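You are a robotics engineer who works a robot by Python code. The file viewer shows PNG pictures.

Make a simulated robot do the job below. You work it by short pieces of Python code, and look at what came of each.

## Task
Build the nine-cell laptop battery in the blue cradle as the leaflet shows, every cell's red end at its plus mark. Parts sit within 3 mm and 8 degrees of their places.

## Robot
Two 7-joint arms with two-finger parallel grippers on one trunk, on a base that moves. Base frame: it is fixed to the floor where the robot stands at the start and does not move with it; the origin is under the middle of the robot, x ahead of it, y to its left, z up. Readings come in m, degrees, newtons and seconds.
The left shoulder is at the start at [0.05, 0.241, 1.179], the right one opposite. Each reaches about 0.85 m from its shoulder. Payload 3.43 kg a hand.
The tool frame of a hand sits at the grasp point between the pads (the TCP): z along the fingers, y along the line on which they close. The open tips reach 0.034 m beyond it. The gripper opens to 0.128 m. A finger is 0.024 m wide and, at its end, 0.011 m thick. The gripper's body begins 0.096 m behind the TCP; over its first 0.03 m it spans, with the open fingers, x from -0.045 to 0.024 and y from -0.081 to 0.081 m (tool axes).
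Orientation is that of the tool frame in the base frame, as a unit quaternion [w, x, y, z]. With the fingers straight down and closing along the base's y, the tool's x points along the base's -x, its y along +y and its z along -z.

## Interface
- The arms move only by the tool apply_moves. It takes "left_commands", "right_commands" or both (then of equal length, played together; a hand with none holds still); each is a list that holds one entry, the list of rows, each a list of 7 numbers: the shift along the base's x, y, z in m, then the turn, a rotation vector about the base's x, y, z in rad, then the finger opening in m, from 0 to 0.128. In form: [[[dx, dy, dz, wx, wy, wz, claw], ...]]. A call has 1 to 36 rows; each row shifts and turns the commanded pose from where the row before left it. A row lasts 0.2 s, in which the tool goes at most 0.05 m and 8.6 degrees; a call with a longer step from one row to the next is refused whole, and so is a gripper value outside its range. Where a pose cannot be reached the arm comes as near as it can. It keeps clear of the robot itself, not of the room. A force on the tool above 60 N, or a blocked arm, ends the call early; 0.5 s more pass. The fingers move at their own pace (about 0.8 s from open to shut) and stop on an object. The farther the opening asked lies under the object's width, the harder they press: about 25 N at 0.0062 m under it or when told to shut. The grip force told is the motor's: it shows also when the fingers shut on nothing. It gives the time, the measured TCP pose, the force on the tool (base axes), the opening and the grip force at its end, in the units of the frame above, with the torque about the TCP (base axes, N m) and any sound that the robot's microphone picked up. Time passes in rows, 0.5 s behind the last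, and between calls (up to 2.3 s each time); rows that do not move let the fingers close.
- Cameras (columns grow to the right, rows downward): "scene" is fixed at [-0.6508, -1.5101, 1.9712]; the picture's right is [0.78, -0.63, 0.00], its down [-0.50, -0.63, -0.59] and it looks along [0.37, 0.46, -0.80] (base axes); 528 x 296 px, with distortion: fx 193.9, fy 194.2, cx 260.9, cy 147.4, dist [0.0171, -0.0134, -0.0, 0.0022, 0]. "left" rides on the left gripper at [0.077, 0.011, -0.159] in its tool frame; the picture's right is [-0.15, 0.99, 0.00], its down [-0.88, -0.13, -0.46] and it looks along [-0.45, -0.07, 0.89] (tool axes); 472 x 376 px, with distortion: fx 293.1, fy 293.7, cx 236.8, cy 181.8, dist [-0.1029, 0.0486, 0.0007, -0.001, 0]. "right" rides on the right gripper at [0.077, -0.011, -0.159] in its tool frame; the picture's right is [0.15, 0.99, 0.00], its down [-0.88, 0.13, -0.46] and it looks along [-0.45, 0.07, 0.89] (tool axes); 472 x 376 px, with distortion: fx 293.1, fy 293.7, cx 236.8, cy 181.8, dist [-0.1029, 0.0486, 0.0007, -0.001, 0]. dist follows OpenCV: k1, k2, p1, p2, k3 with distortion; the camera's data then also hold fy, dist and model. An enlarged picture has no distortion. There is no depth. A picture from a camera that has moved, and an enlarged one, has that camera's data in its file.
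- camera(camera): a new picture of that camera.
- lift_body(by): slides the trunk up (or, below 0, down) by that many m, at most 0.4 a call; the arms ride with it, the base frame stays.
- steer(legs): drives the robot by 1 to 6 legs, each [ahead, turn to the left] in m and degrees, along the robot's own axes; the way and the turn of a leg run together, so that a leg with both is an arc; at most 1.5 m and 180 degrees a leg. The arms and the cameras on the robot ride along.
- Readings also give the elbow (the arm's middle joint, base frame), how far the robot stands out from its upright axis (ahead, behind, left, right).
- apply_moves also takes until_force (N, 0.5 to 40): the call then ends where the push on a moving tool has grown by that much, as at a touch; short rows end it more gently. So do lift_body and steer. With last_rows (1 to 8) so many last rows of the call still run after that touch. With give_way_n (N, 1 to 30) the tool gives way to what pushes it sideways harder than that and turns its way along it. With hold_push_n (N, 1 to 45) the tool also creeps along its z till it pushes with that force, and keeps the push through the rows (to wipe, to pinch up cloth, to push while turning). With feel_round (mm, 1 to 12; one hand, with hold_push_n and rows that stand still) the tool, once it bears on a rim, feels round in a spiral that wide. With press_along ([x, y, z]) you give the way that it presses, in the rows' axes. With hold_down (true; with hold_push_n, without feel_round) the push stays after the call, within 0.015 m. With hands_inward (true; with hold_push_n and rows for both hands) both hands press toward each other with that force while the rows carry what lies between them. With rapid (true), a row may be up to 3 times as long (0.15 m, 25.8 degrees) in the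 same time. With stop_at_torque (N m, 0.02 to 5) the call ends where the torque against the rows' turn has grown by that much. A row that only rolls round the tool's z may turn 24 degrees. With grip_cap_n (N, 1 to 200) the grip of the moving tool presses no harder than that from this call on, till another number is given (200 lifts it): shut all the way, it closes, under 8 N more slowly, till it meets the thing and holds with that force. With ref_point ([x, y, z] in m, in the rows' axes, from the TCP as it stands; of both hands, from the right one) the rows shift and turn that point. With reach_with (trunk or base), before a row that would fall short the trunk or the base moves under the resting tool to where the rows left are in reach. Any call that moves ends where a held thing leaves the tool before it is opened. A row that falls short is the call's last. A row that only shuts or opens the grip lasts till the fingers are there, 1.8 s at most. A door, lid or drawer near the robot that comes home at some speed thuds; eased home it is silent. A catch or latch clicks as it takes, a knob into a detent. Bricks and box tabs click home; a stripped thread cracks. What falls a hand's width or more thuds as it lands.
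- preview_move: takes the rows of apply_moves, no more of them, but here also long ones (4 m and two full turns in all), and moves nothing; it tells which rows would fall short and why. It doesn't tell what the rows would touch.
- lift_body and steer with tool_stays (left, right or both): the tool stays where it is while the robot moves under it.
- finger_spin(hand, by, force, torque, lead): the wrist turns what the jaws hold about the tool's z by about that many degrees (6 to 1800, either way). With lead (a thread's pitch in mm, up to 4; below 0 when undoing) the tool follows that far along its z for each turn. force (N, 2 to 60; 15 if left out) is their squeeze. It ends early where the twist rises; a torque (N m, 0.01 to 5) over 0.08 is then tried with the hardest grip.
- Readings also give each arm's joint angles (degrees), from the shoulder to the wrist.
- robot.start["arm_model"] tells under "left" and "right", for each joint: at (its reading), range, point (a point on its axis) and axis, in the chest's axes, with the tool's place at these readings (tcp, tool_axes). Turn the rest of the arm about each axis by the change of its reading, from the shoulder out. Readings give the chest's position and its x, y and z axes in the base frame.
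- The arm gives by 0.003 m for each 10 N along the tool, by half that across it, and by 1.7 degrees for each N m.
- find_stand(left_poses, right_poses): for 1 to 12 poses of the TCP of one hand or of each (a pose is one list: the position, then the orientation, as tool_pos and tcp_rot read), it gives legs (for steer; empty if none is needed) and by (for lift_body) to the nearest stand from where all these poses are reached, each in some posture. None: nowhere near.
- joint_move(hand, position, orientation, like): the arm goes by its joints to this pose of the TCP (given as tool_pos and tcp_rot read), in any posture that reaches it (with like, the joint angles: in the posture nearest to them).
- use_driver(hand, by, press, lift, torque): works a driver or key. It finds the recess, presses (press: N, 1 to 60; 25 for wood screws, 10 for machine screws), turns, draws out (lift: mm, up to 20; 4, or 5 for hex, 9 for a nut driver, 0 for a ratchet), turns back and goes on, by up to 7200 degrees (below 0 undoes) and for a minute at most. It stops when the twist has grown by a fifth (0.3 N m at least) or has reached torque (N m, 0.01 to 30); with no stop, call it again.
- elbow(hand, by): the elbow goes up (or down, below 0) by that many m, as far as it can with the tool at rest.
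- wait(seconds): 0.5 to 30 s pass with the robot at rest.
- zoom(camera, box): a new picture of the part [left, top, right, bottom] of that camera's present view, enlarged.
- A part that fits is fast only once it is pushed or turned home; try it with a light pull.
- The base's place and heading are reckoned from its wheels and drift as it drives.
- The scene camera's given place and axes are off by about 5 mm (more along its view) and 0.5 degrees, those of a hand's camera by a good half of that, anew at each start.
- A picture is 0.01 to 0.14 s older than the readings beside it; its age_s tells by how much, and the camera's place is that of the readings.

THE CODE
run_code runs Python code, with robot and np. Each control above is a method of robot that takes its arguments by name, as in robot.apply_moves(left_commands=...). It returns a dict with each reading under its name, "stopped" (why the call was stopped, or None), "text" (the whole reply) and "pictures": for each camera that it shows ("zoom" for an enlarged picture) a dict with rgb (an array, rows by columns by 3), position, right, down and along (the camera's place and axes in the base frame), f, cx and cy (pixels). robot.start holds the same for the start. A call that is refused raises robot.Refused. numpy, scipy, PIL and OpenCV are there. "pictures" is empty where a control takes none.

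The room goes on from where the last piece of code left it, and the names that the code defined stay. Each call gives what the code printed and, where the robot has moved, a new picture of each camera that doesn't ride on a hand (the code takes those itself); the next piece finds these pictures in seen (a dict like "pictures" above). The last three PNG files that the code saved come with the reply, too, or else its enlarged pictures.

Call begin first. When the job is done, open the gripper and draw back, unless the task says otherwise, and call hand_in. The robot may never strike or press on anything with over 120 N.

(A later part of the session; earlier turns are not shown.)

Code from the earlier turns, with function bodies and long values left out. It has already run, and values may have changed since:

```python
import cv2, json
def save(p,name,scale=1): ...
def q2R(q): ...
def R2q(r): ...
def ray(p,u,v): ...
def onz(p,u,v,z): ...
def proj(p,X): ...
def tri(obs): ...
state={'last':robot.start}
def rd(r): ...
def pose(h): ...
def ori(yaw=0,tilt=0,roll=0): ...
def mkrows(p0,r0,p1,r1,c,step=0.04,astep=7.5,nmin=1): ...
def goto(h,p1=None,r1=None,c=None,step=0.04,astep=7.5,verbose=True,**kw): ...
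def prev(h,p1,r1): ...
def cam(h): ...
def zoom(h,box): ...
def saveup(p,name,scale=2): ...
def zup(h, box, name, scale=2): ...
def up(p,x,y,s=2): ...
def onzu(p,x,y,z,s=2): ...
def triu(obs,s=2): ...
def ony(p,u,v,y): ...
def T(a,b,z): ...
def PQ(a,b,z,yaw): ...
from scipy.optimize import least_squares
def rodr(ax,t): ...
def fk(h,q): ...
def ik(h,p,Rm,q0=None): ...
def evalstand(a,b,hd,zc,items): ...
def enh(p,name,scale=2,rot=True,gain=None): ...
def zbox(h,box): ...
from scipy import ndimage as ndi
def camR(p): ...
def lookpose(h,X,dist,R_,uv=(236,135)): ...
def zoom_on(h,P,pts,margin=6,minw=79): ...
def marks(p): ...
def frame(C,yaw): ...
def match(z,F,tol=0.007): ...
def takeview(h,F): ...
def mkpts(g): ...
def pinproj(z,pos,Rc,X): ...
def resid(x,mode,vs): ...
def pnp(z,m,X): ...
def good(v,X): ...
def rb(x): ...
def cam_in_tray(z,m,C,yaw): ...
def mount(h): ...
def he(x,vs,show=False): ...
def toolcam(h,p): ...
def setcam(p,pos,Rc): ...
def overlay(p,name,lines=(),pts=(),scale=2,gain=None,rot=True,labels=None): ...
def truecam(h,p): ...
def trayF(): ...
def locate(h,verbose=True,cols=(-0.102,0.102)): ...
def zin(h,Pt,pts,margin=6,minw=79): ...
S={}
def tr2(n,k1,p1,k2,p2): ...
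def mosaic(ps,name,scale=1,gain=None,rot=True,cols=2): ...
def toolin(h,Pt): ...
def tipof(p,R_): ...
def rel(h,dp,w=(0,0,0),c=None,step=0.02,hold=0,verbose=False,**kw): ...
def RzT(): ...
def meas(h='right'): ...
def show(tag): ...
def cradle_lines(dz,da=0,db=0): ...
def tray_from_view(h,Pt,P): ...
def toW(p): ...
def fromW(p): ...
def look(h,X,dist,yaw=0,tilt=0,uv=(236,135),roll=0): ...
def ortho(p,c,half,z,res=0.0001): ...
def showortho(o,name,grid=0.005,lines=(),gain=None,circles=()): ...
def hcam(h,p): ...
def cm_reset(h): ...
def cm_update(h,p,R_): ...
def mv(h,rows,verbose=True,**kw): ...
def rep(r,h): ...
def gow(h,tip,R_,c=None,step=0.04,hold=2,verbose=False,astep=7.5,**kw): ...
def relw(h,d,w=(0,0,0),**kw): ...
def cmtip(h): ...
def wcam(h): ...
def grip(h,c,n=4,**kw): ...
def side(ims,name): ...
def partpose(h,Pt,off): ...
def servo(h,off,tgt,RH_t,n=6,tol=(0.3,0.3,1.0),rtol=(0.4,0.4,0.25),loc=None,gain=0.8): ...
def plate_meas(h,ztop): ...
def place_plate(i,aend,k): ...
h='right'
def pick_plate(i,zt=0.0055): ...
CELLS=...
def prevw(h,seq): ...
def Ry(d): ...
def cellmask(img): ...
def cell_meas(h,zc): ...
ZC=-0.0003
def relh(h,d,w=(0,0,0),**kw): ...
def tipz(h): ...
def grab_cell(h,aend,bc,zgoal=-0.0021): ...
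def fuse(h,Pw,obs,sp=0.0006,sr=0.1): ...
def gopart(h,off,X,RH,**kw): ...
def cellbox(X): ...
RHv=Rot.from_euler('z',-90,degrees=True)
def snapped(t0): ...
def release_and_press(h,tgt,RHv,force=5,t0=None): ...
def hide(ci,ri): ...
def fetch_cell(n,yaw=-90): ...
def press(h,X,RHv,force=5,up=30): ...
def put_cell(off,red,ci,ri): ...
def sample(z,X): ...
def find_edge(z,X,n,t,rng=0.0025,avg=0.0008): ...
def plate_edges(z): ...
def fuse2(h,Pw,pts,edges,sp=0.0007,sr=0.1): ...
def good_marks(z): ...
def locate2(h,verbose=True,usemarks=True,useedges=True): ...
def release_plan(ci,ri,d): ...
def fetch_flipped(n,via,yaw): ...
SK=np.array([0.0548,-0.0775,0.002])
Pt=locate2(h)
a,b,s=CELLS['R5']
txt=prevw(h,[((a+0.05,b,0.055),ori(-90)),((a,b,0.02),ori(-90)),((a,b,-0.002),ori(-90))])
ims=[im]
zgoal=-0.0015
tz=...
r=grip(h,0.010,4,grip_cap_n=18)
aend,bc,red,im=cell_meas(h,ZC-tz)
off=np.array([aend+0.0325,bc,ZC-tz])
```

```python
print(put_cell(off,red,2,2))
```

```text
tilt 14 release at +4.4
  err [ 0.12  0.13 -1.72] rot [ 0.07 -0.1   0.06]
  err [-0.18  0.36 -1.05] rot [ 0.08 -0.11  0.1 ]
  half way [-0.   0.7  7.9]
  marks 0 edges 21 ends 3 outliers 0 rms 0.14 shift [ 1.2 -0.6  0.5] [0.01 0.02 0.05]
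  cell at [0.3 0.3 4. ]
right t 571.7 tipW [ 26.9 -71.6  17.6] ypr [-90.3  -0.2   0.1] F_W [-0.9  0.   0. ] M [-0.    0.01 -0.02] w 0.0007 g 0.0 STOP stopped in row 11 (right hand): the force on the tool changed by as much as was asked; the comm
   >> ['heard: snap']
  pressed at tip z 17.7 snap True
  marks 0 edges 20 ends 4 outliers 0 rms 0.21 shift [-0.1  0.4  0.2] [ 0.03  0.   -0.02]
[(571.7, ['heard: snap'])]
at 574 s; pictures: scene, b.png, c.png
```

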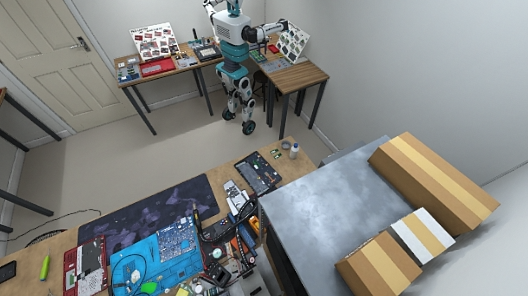

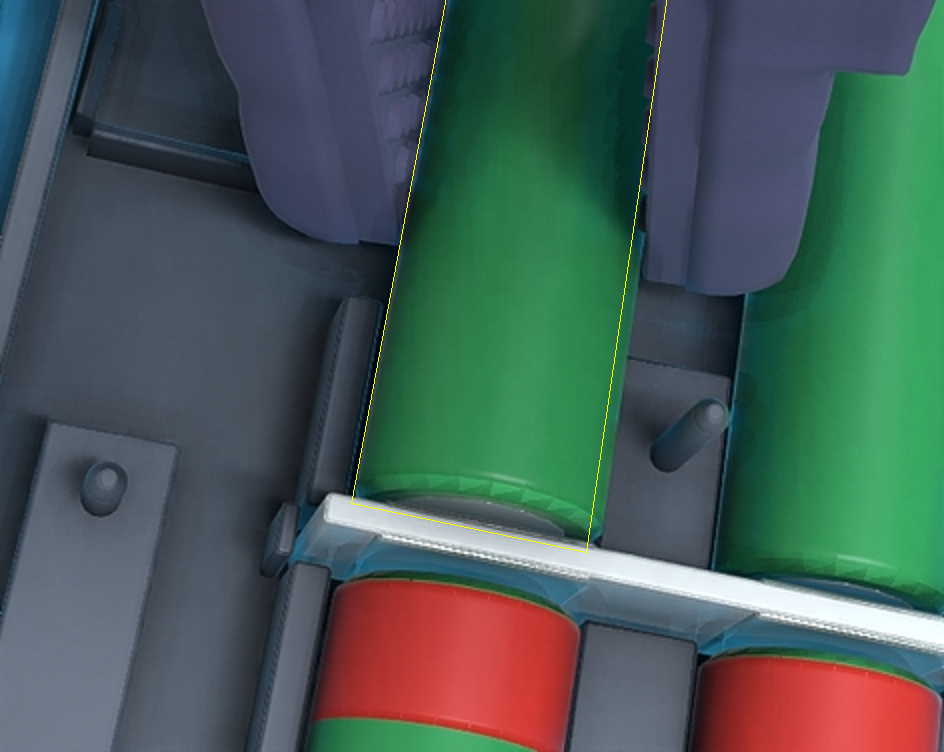

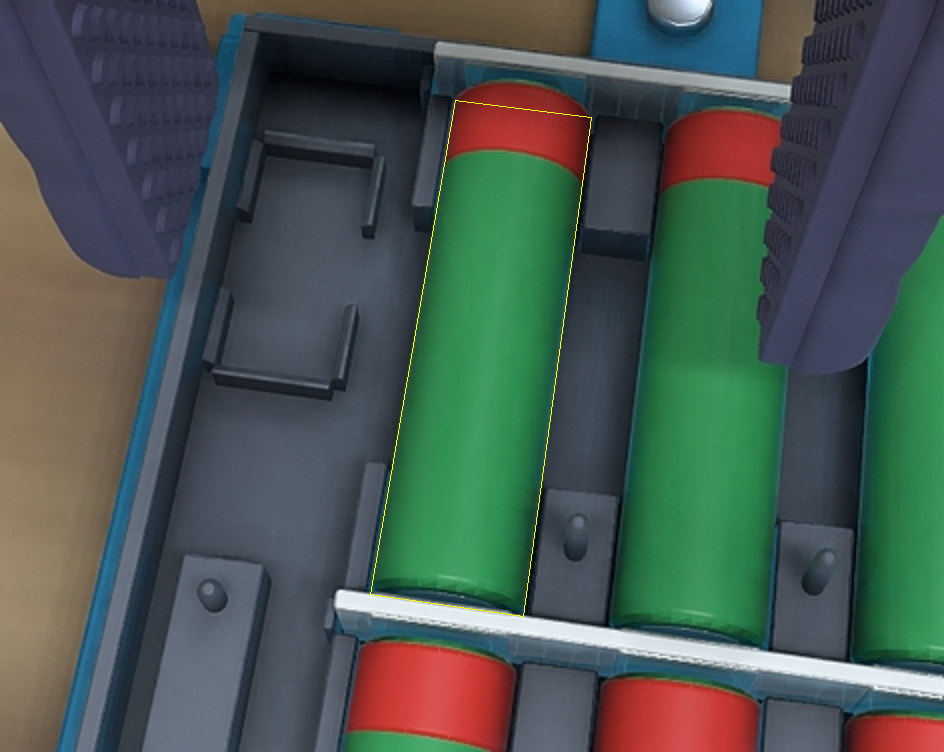

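```python
gow(h,(0.03,-0.05,0.10),ori(-90),c=0.128)
r=rd(robot.lift_body(by=-0.04)); cm_reset('right'); cm_reset('left'); print(r['trunk travel left (down, up)'],r['chest position'],r['stopped'])
look(h,np.array([0.0545,0.025,0.01]),0.27,-20,-16); Pt=locate2(h); S['N1']=Pt
S['N1a']=zin(h,Pt,[(0.0545,0.085,0.011)]); S['N1b']=zin(h,Pt,[(0.0545,-0.035,0.011)])
look(h,np.array([0.0545,0.025,0.01]),0.27,0,14); Pt=locate2(h); S['N2']=Pt
S['N2a']=zin(h,Pt,[(0.0545,0.085,0.011)]); S['N2b']=zin(h,Pt,[(0.0545,-0.035,0.011)])
print(S['N1']['position'],S['N2']['position'])
ims=[]
for k,b in (('N1a',0.085),('N1b',-0.035),('N2a',0.085),('N2b',-0.035)):
    ims.append(showortho(ortho(S[k],(0.0565,b),(0.012,0.007),0.008,0.00006),None,gain=(10,170),circles=[(0.0545,b,0.0015)],grid=0.002))
side(ims,'a.png'); saveup(Pt,'b.png')
```

```text
[-0.35, 0.051] [0.2881, 0.1121, 1.1769] None
  marks 0 edges 48 ends 12 outliers 0 rms 0.23 shift [-0.2  0.5  0.2] [ 0.08 -0.02  0.06]
  marks 0 edges 47 ends 6 outliers 0 rms 0.1 shift [-0.1 -0.2  0.1] [ 0.02 -0.02  0.03]
[0.0407 0.0158 0.2781] [-0.0886  0.0114  0.2362]
at 580 s; pictures: scene, a.png, b.png
```

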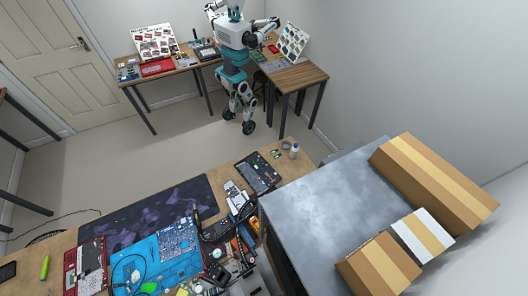

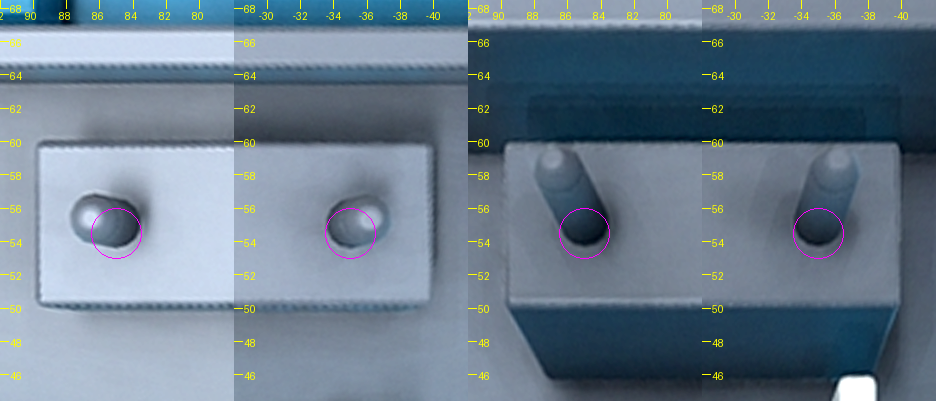

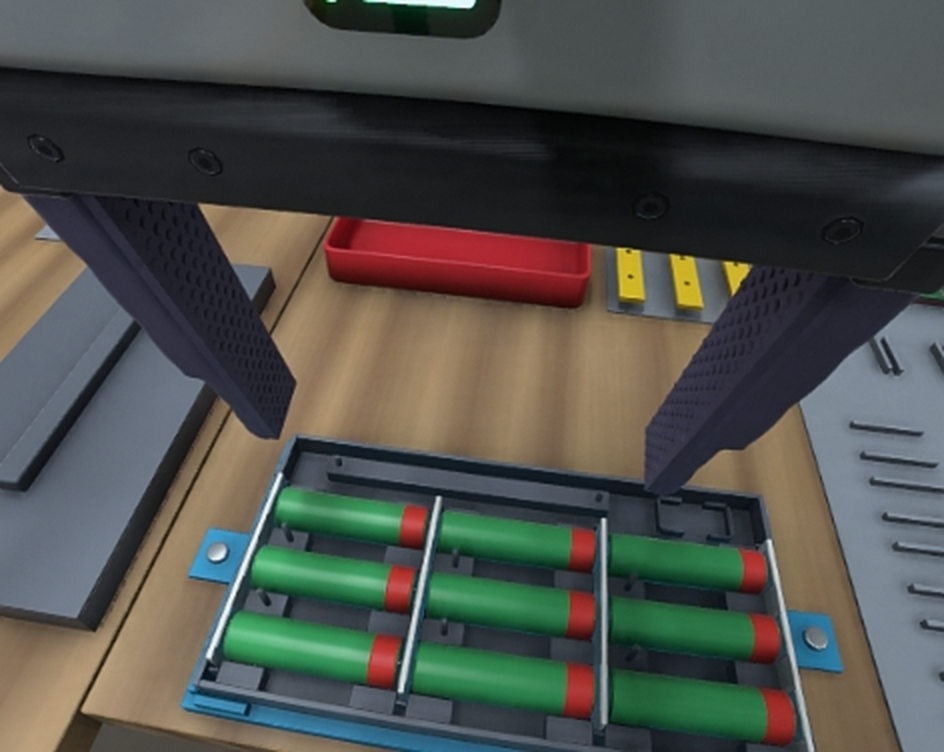

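```python
PBc=np.array([0.2576,-0.2518,0.001]); CN=np.array([0.127,-0.2765,0.0])
bx=[PBc+[a,b,0] for a in (-0.02,0.03) for b in (-0.08,0.08)]
Pt=look(h,PBc,0.28,0,-5); S['B1']=zin(h,Pt,bx); S['B1w']=zin(h,Pt,[PBc+[0,-0.048,0]]); S['B1c']=zin(h,Pt,[CN]); print(state['last']['right_joint angles'])
Pt=look(h,PBc,0.26,0,35); S['B2']=zin(h,Pt,bx); S['B2w']=zin(h,Pt,[PBc+[0,-0.048,0]]); S['B2c']=zin(h,Pt,[CN])
print(S['B1']['position'],S['B2']['position'])
saveup(S['B1'],'a.png'); saveup(S['B2'],'b.png'); mosaic([S['B1w'],S['B2w'],S['B1c'],S['B2c']],'c.png')
```

```text
[97.9, 42.5, -107.3, 73.7, -77.1, 83.6, -131.1]
[ 0.1926 -0.2658  0.2732] [ 0.0495 -0.2652  0.1558]
at 585 s; pictures: scene, a.png, b.png, c.png
```

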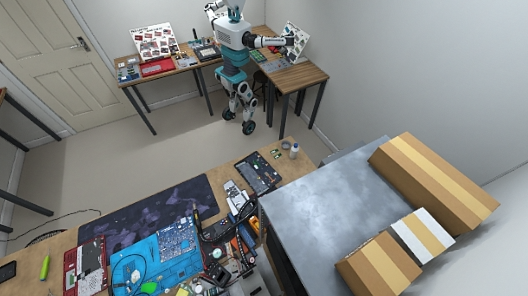

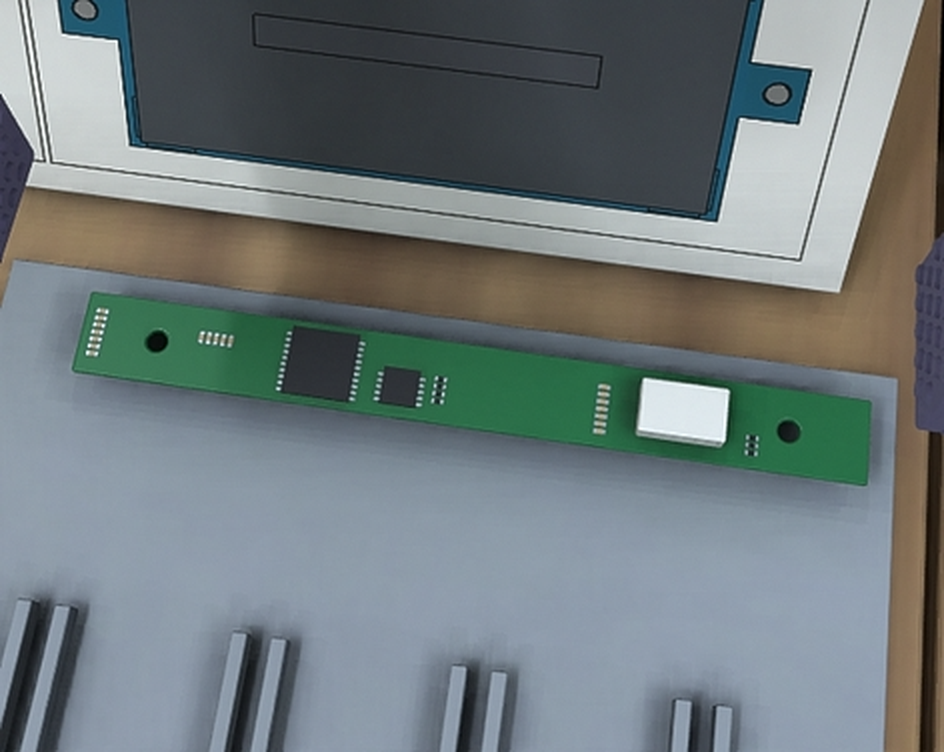

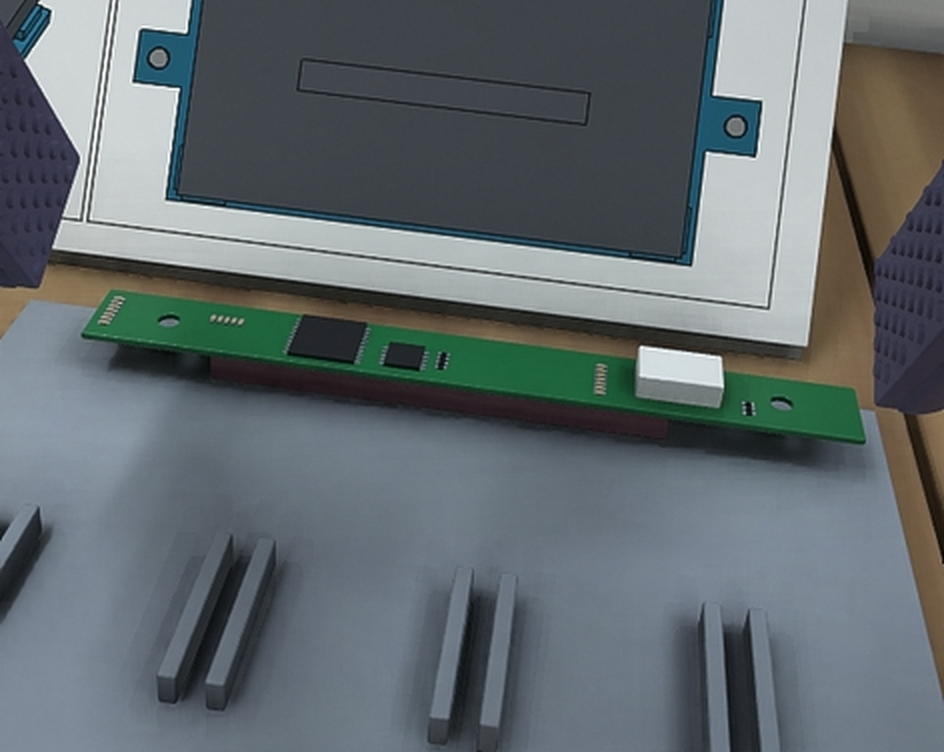

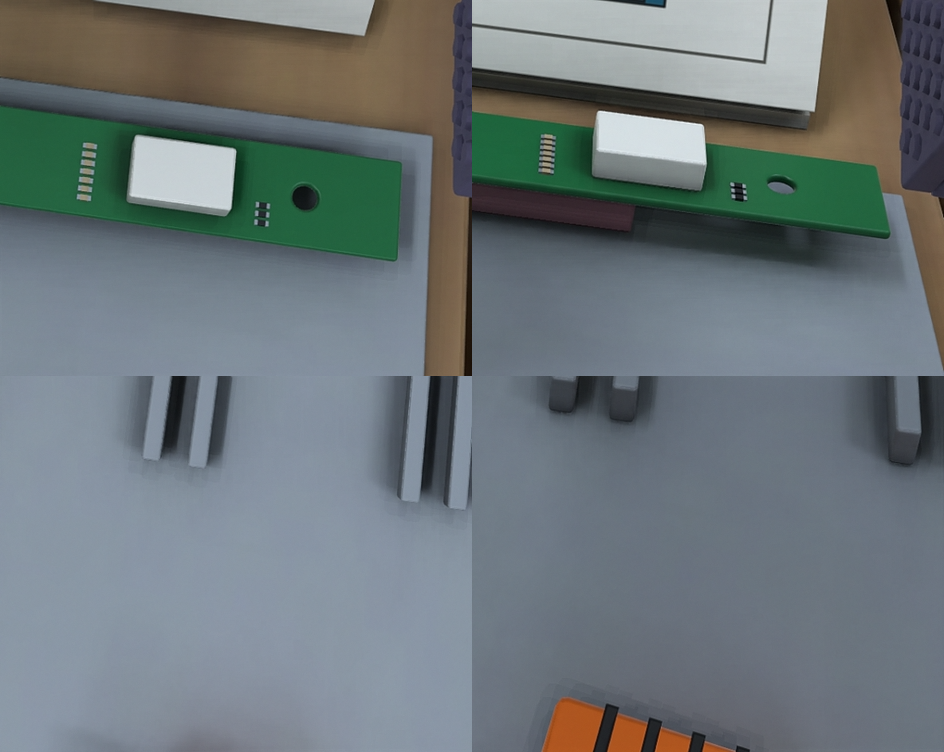

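```python
for n,p1,p2 in [('hole L',(157,341),(169,320)),('hole R',(789,431),(782,403)),('NL',(73,369),(81,334)),('FL',(91,292),(111,290)),('NR',(867,483),(865,439)),('FR',(871,401),(852,389)),
  ('white NL top',(637,430),(636,373)),('white NR top',(727,442),(724,382)),('white FL top',(643,377),(639,346)),('white FR top',(730,388),(721,354)),('white NR bottom',(724,446),(721,407)),
  ('leaflet corner',(839,291),(808,346)),('leaflet screw R',(777,94),(736,126)),('leaflet screw L',(85,8),(159,58)),('mat FR',(897,378),(874,411)),('mat FL',(13,260),(31,300))]:
    tr2(n,'B1',p1,'B2',p2)
```

```text
hole L [ 257.4 -191.5    3.2] 0.1
hole R [ 256.7 -311.     3.5] 0.2
NL [ 250.  -176.6    2.6] 0.2
FL [ 265.2 -176.7    2.9] 0.0
NR [ 249.2 -325.5    3.5] 0.3
FR [ 264.5 -325.4    3.3] 0.5
white NL top [ 251.7 -282.7    9.6] 0.4
white NR top [ 251.6 -298.9   10.2] 0.4
white FL top [ 261.8 -283.1    8.7] 0.2
white FR top [ 261.8 -298.8    9.3] 0.3
white NR bottom [ 252.2 -299.2    4.1] 0.3
leaflet corner [ 287.3 -320.2   -3.4] 0.1
leaflet screw R [ 309.3 -299.8   35.3] 0.2
leaflet screw L [ 309.9 -172.9   34.7] 0.1
mat FR [ 272.5 -332.8   -7. ] 0.2
mat FL [ 272.4 -156.    -7.5] 0.0
at 585 s; pictures: none, as the robot has not moved
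```

```python
WB=np.array([0.2568,-0.2911])
txt=prevw(h,[((0.22,-0.283,0.08),ori(-90)),((WB[0],WB[1]+0.008,0.06),ori(-90)),((WB[0],WB[1]+0.008,0.004),ori(-90))]); print(txt)
gow(h,(0.20,-0.283,0.08),ori(0),c=0.018,hold=0)
gow(h,(0.20,-0.283,0.08),ori(-90),hold=0)
gow(h,(WB[0],WB[1]+0.008,0.06),ori(-90),step=0.02,hold=0)
gow(h,(WB[0],WB[1]+0.008,0.022),ori(-90),step=0.008,verbose=True,until_force=5)
Pw=wcam(h); tz=tipof(*toolin(h,Pw))[2]; print(tz)
Ph=hcam(h,Pw); saveup(Pw,'a.png')
Zs=zoom('scene',[262,25,312,65]); save(Zs,'c.png',2)
z=zin(h,Ph,[(-0.10,0,-0.02),(0.03,0,-0.02)],4)
showortho(ortho(z,(-0.035,0),(0.07,0.02),0.002-tz,0.00016),'b.png')
```

```text
every row is in reach
right t 592.9 tipW [ 257.5 -285.1   21.1] ypr [-89.8  -0.1   0.1] F_W [-0.4  0.4  0.7] M [0.02 0.02 0.01] w 0.0185 g 0.1 
0.021144450871749314
at 593 s; pictures: scene, a.png, c.png, b.png
```

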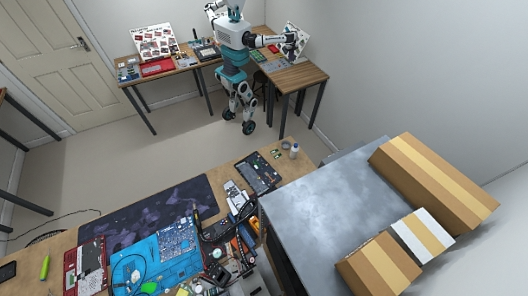

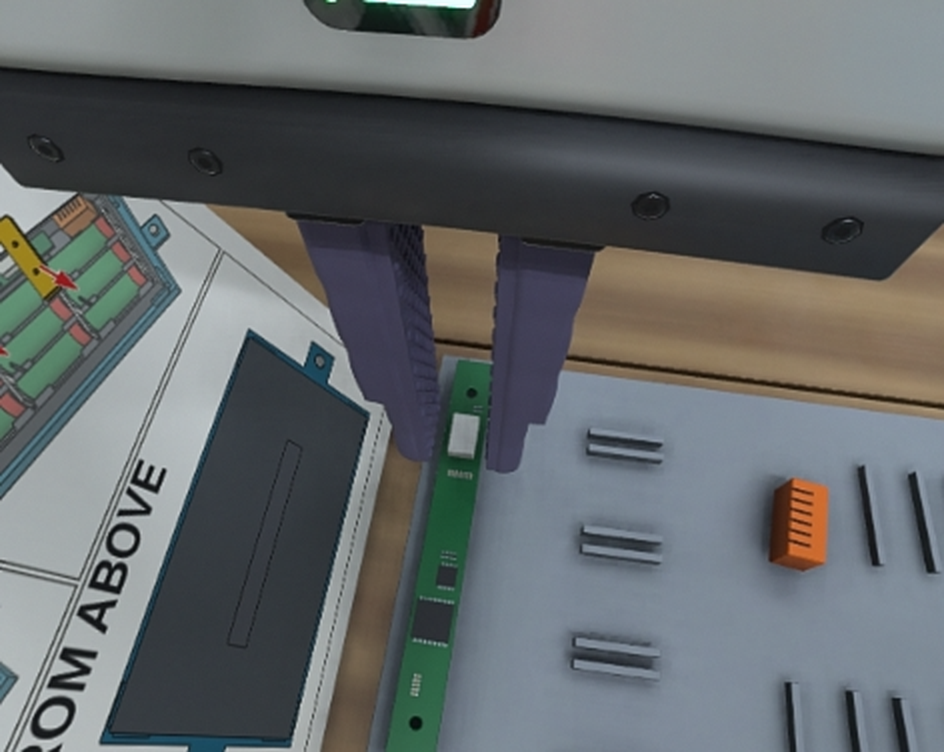

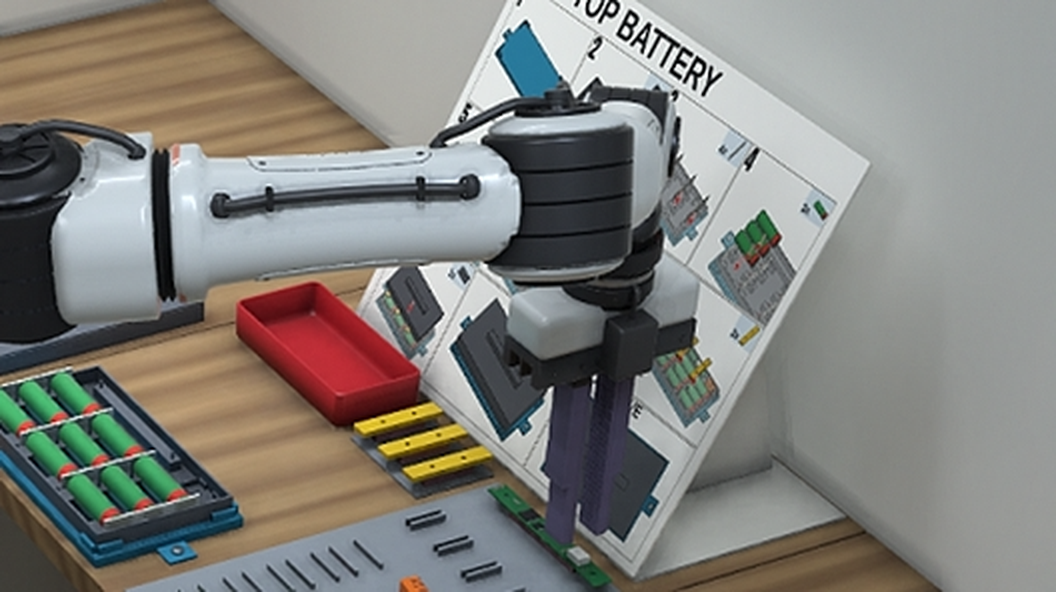

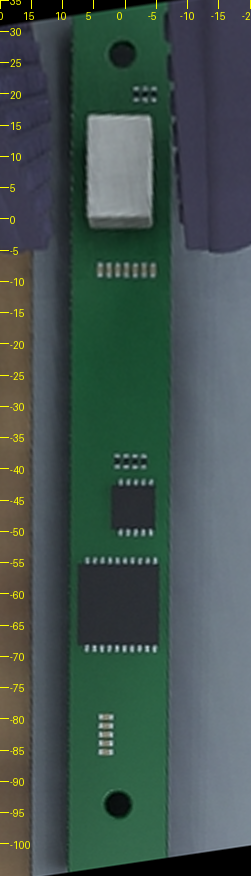

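```python
def fit_hole(z,c,zz,r0=0.0021,chan=lambda a:a[...,1]-a[...,0],search=0.004):
    o=ortho(z,c,(search+0.004,search+0.004),zz,0.00005); img,aa,bb=o
    g=ndi.gaussian_filter(chan(img.astype(float)),1.5); res=0.00005
    yy,xx=np.mgrid[-60:61,-60:61]*res; rr=np.hypot(xx,yy)
    k=((rr>r0)&(rr<r0+0.0007))*1.0; k/=k.sum(); k2=(rr<r0)*1.0; k-=k2/k2.sum()
    sc=cv2.filter2D(g.astype(np.float32),-1,k.astype(np.float32)); n=int(0.004/res); sc[:n]=sc[-n:]=-999; sc[:,:n]=sc[:,-n:]=-999
    i,j=np.unravel_index(sc.argmax(),sc.shape); pts=[]
    for th in np.linspace(0,2*np.pi,48,endpoint=False):
        s=np.arange(r0-0.0007,r0+0.0009,res)/res
        p=ndi.map_coordinates(g,[i+s*np.sin(th),j+s*np.cos(th)],order=1); d=np.gradient(p); q=d.argmax()
        pts.append((i+s[q]*np.sin(th),j+s[q]*np.cos(th)))
    pts=np.array(pts); f=least_squares(lambda x:np.hypot(pts[:,0]-x[0],pts[:,1]-x[1])-x[2],[i,j,r0/res],loss='cauchy',f_scale=1.0).x
    C=np.array([aa[0]-f[0]*res,bb[0]-f[1]*res,zz])
    return C,f[2]*res,showortho(o,None,circles=[(C[0],C[1],f[2]*res)],grid=0.002)
def holes_meas(h,guess,zz,spacing,**kw):
    Ph=hcam(h,cam(h)); Cs=[];ims=[]
    for g in guess:
        z=zin(h,Ph,[(g[0],g[1],zz)]); C,r_,im=fit_hole(z,g,zz,**kw); Cs.append(C); ims.append(im); print('  hole',(C*1000).round(2),'dia %.2f'%(r_*2000))
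    if len(Cs)==2:
        c=Ph['position']; s=spacing/np.linalg.norm(Cs[0]-Cs[1]); Cs=[c+(C-c)*s for C in Cs]
        print('  rescaled',(Cs[0]*1000).round(2),(Cs[1]*1000).round(2),'yaw %.2f'%np.degrees(np.arctan2(*(Cs[1]-Cs[0])[[1,0]])))
    return Cs,ims
Cs,ims=holes_meas(h,[(-0.0935,0.001),(0.026,0.0005)],0.002-tz,0.120)
yaw=np.degrees(np.arctan2(*(Cs[1]-Cs[0])[[1,0]]))
wb=Cs[0]+(Cs[1]-Cs[0])*100/120
print(wb*1000)
relh(h,((wb[0]-0.008)*1000,wb[1]*1000,0),(0,0,yaw),hold=1)
relw(h,(0,0,(Cs[0][2]+0.0035)*1000),step=0.002,hold=2,until_force=3,verbose=True)
Cs,ims2=holes_meas(h,[(-0.092,0.0),(0.028,0.0)],-0.0035,0.120)
side(ims+ims2,'a.png'); saveup(cam(h),'b.png')
```

```text
hole [-93.58   1.26 -19.14] dia 4.08
  hole [ 26.58   0.59 -19.14] dia 4.23
  rescaled [-93.56   1.23 -18.85] [ 26.43   0.56 -18.85] yaw -0.32
[  6.434    0.6759 -18.8546]
right t 595.6 tipW [ 257.  -282.4    5.9] ypr [-90.5  -0.2   0. ] F_W [-0.3  0.4  0.1] M [ 0.   -0.02 -0.03] w 0.0185 g 0.0 
  hole [-91.63  -0.21  -3.5 ] dia 4.08
  hole [28.2   0.18 -3.5 ] dia 4.14
  rescaled [-91.65  -0.19  -3.78] [28.35  0.2  -3.78] yaw 0.18
at 596 s; pictures: scene, a.png, b.png
```

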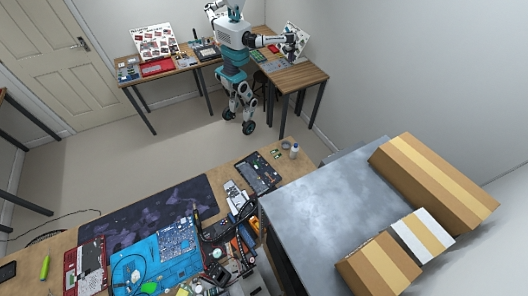

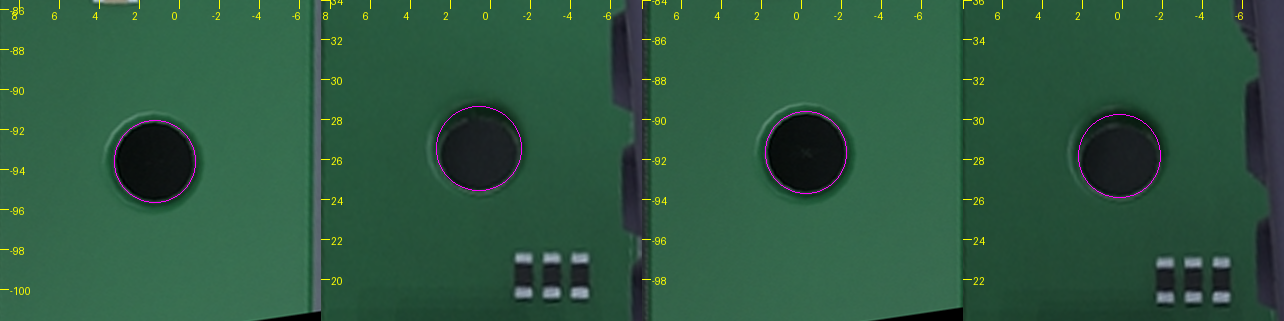

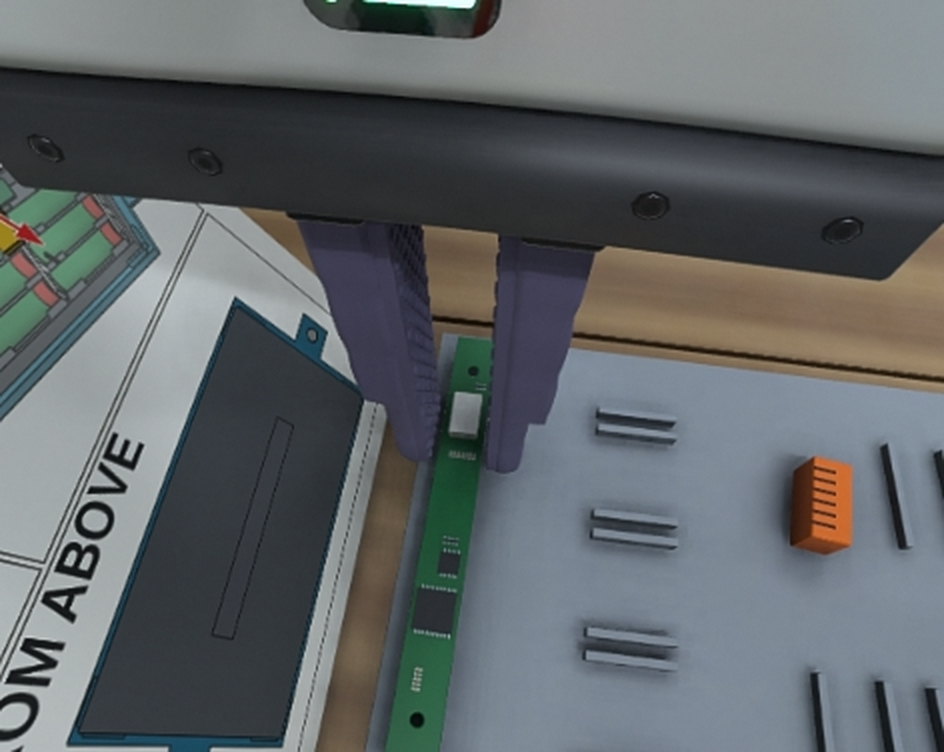

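```python
relw(h,(0,0,-1.0),hold=2)
Cs,ims=holes_meas(h,[(-0.092,0.0),(0.028,0.0)],-0.0028,0.120); zpcb=Cs[0][2]
grip(h,0.013,2,verbose=False); r=grip(h,0.0,5,grip_cap_n=20)
if r['right_gripper_width']>0.007:
    C1,ims1=holes_meas(h,[(-0.092,0.0)],zpcb,0.120)
    relw(h,(0,0,6),step=0.0015,hold=2,verbose=True)
    C2,ims2=holes_meas(h,[(-0.092,0.0)],zpcb,0.120)
    side(ims+ims1+ims2,'a.png')
saveup(cam(h),'b.png')
```

```text
hole [-91.63  -0.24  -2.8 ] dia 4.08
  hole [28.35  0.18 -2.8 ] dia 4.15
  rescaled [-91.63  -0.24  -2.83] [28.37  0.18 -2.83] yaw 0.20
right t 599.6 tipW [ 256.7 -282.3    4.8] ypr [-90.3  -0.2   0. ] F_W [-0.1  0.5  0.8] M [0.   0.03 0.01] w 0.0091 g 17.5 
  hole [-91.6    0.11  -2.83] dia 4.10
right t 601.3 tipW [ 256.7 -283.2   10.6] ypr [-90.3  -0.2   0. ] F_W [-0.2 -0.7  0.5] M [ 0.03 -0.    0.  ] w 0.0091 g 17.0 
  hole [-91.59   0.1   -2.83] dia 4.09
at 601 s; pictures: scene, a.png, b.png
```

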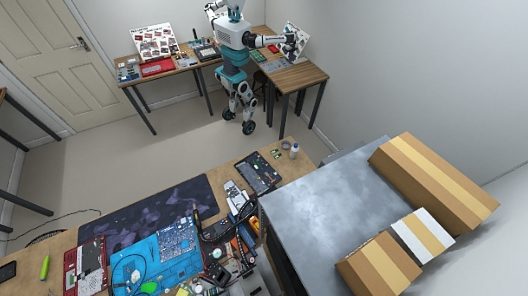

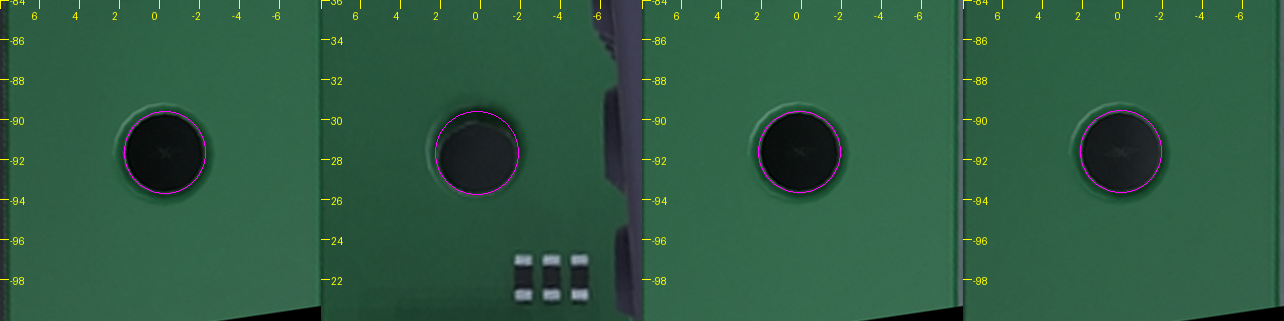

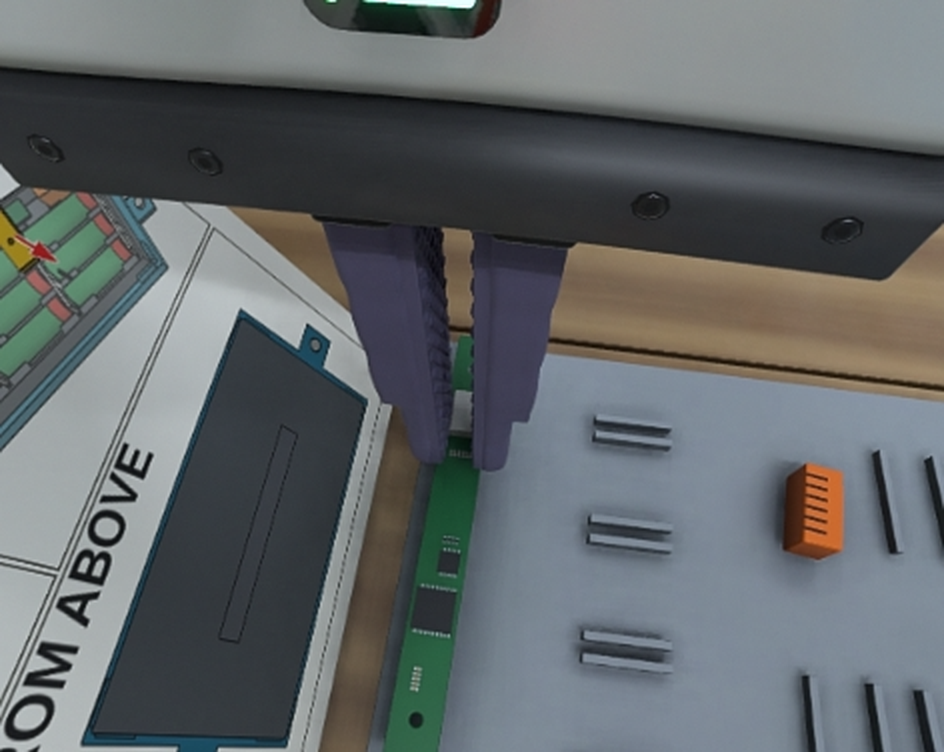

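```python
offp=np.array([-0.0316,0.00008,-0.00283])
relw(h,(-10,0,45),step=0.01)
tgt=np.array([0.05505,0.025,0.0093])
gopart(h,offp,tgt+[0,0,0.05],RHv,step=0.025,hold=0)
gopart(h,offp,tgt+[0,0,0.014],RHv,step=0.008,verbose=True)
C2,ims2=holes_meas(h,[(-0.092,0.0)],zpcb,0.120)
Pt=servo(h,offp,tgt+[0,0,0.0088],RHv,n=8,tol=(0.3,0.3,0.8),rtol=(0.4,0.5,0.15),loc=lambda:locate2(h))
z=zin(h,Pt,[(0.055,0.085,0.012)])
X,RH=partpose(h,Pt,np.array([-0.0916,0.0001,-0.00283])); print(X*1000)
im=showortho(ortho(z,(0.055,0.085),(0.012,0.012),0.0145,0.00004),'a.png',grid=0.002,circles=[(0.05505,0.08505,0.0005)]); saveup(Pt,'b.png')
```

```text
right t 608.0 tipW [55.1 -6.5 25.7] ypr [-90.1  -0.1  -0.1] F_W [ 0.3 -0.  -0.4] M [0.   0.   0.02] w 0.0091 g 16.9 
  hole [-91.6    0.02  -2.83] dia 4.04
  marks 0 edges 35 ends 6 outliers 0 rms 0.15 shift [0.2 0.  0. ] [ 0.07 -0.01  0.04]
  err [-0.14 -0.24 -4.8 ] rot [ 0.07 -0.04  0.14]
  marks 0 edges 30 ends 4 outliers 0 rms 0.2 shift [0.1 0.6 0.1] [ 0.05 -0.02  0.04]
  err [-0.4   0.09  0.81] rot [ 0.2  -0.11  0.11]
  marks 0 edges 37 ends 5 outliers 7 rms 0.51 shift [ 0.2  0.5 -0.7] [-0.18 -0.03 -0.01]
  err [-0.24  0.42 -0.29] rot [ 0.43 -0.12  0.09]
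  marks 0 edges 30 ends 5 outliers 0 rms 0.3 shift [0.2 0.5 0.1] [ 0.02 -0.1   0.22]
  err [ 0.51  0.   -0.44] rot [-0.21  0.26 -0.  ]
  marks 0 edges 30 ends 4 outliers 0 rms 0.22 shift [ 0.1  0.5 -0.1] [ 0.04 -0.02  0.02]
  err [-0.05  0.5  -0.32] rot [-0.21  0.24 -0.23]
  marks 0 edges 30 ends 4 outliers 0 rms 0.2 shift [0.1 0.5 0. ] [ 0.04 -0.02  0.02]
  err [-0.04  0.55 -0.1 ] rot [-0.15  0.2  -0.22]
  marks 0 edges 30 ends 4 outliers 0 rms 0.18 shift [ 0.3 -0.   0.3] [ 0.05 -0.02  0.04]
  err [-0.62 -0.25  0.25] rot [-0.01  0.1   0.33]
  marks 0 edges 30 ends 6 outliers 0 rms 0.19 shift [0.3 0.7 0.2] [ 0.06 -0.01  0.01]
  err [-0.02  0.5  -0.63] rot [-0.06  0.08  0.01]
  marks 0 edges 30 ends 4 outliers 0 rms 0.18 shift [0.2 0.7 0.3] [ 0.03 -0.02  0.02]
  err [-0.24 -0.5   0.09] rot [-0.05  0.02  0.01]
[55.3244 85.4975 18.058 ]
at 617 s; pictures: scene, a.png, b.png
```

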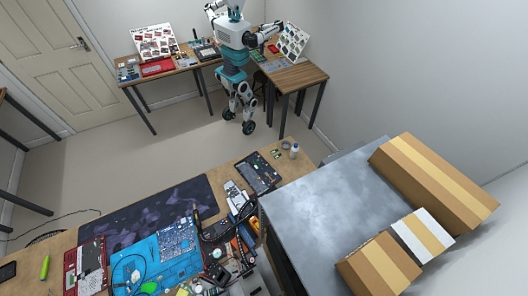

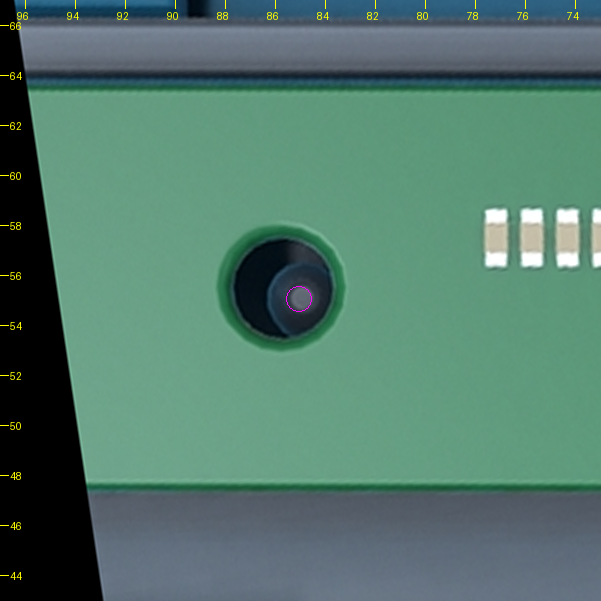

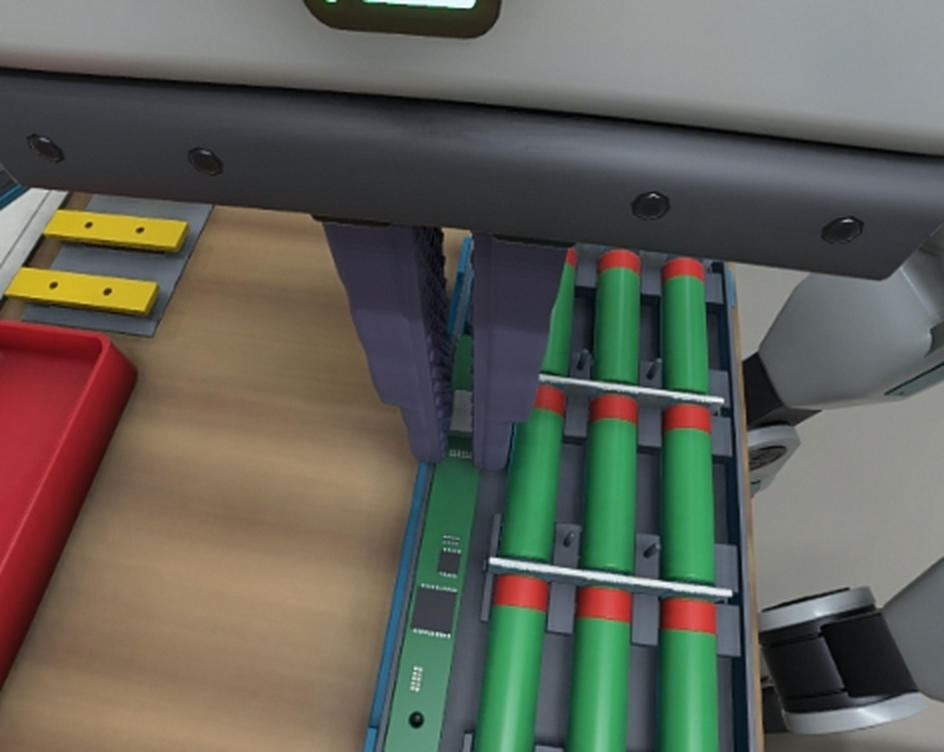

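```python
t0=state['last']['time']
r=relw(h,(-0.1,-0.25,-5),step=0.0006,until_force=3,hold=2,verbose=True)
Pt=locate2(h); print((partpose(h,Pt,offp)[0]-tgt)*1000)
z=zin(h,Pt,[(0.055,0.085,0.012)]); im1=showortho(ortho(z,(0.055,0.085),(0.012,0.008),0.0145,0.00004),None,grid=0.002,circles=[(0.05505,0.08505,0.0005)])
if not r['stopped']:
    r=relw(h,(0,0,-6),step=0.0005,until_force=3,verbose=True)
    Pt=locate2(h); print((partpose(h,Pt,offp)[0]-tgt)*1000)
z=zin(h,Pt,[(0.055,0.085,0.012)]); im2=showortho(ortho(z,(0.055,0.085),(0.012,0.008),0.0093,0.00004),None,grid=0.002,circles=[(0.05505,0.08505,0.0021)])
side([im1,im2],'a.png'); saveup(Pt,'b.png')
```

```text
right t 619.4 tipW [54.2 -5.8 15.5] ypr [-90.   -0.2   0. ] F_W [-0.3 -0.4 -0.2] M [ 0.    0.   -0.01] w 0.0091 g 17.4 
  marks 0 edges 30 ends 6 outliers 0 rms 0.17 shift [ 0.8  0.6 -0.1] [ 0.05 -0.01  0.01]
[0.2711 0.4411 3.7194]
right t 622.0 tipW [54.9 -6.4 11.7] ypr [-90.   -0.2   0. ] F_W [ 0.1 -2.2 -0.1] M [-0.01 -0.02  0.02] w 0.0091 g 17.4 STOP stopped in row 11 (right hand): the force on the tool changed by as much as was asked; the comm
   >> ['heard: snap']
  marks 0 edges 30 ends 6 outliers 0 rms 0.18 shift [-0.1  1.1 -0.2] [ 0.06 -0.02 -0.01]
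[ 0.0851 -0.0434  0.005 ]
at 622 s; pictures: scene, a.png, b.png
```

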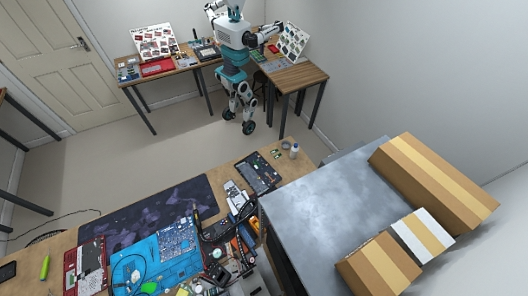

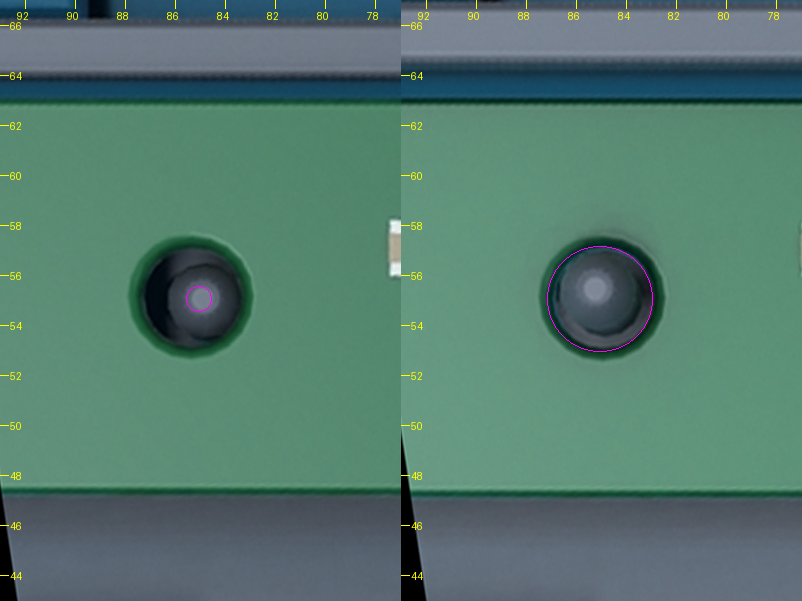

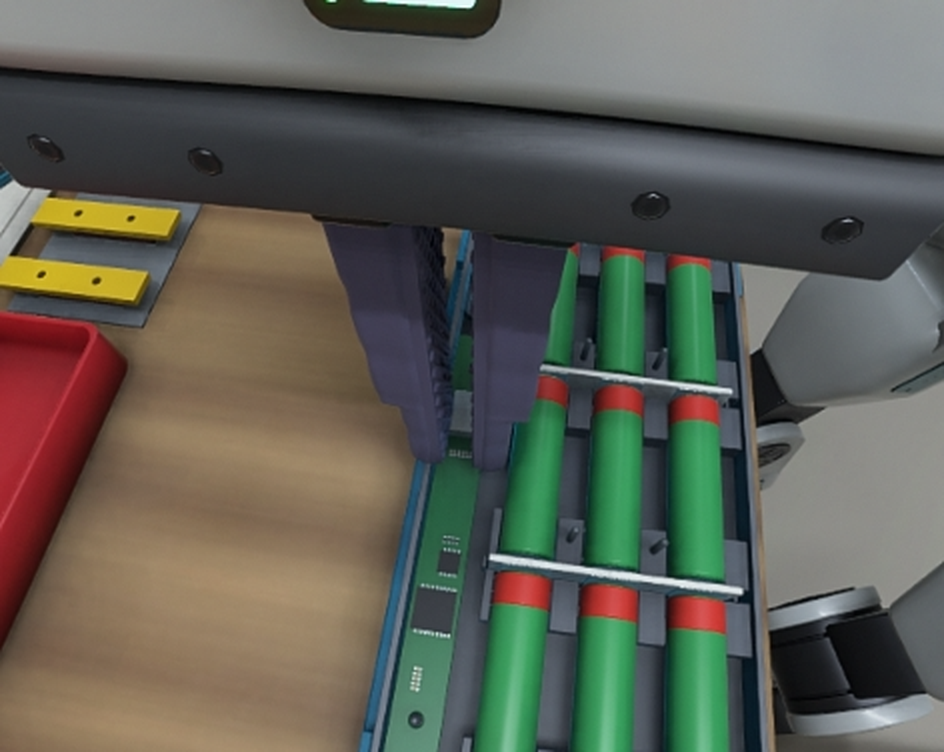

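```python
grip(h,0.0123,3); relw(h,(0,0,14),step=0.003); relw(h,(0,0,40),step=0.014)
grip(h,0.06,2,verbose=False)
CN=np.array([0.125,-0.2765,0.0])
Pt=look(h,CN,0.25,-90,-12); S['C1']=zin(h,Pt,[CN])
Pt=look(h,CN,0.25,-5,22); S['C2']=zin(h,Pt,[CN])
print(S['C1']['position'],S['C2']['position'])
saveup(S['C1'],'a.png'); saveup(S['C2'],'b.png')
```

```text
right t 622.8 tipW [55.4 -5.4 12.5] ypr [-90.   -0.2   0. ] F_W [-0.2 -1.2 -0.1] M [0.02 0.   0.01] w 0.0121 g 0.0 
[ 0.112  -0.2492  0.2481] [-0.0357 -0.2768  0.1905]
at 632 s; pictures: scene, a.png, b.png
```

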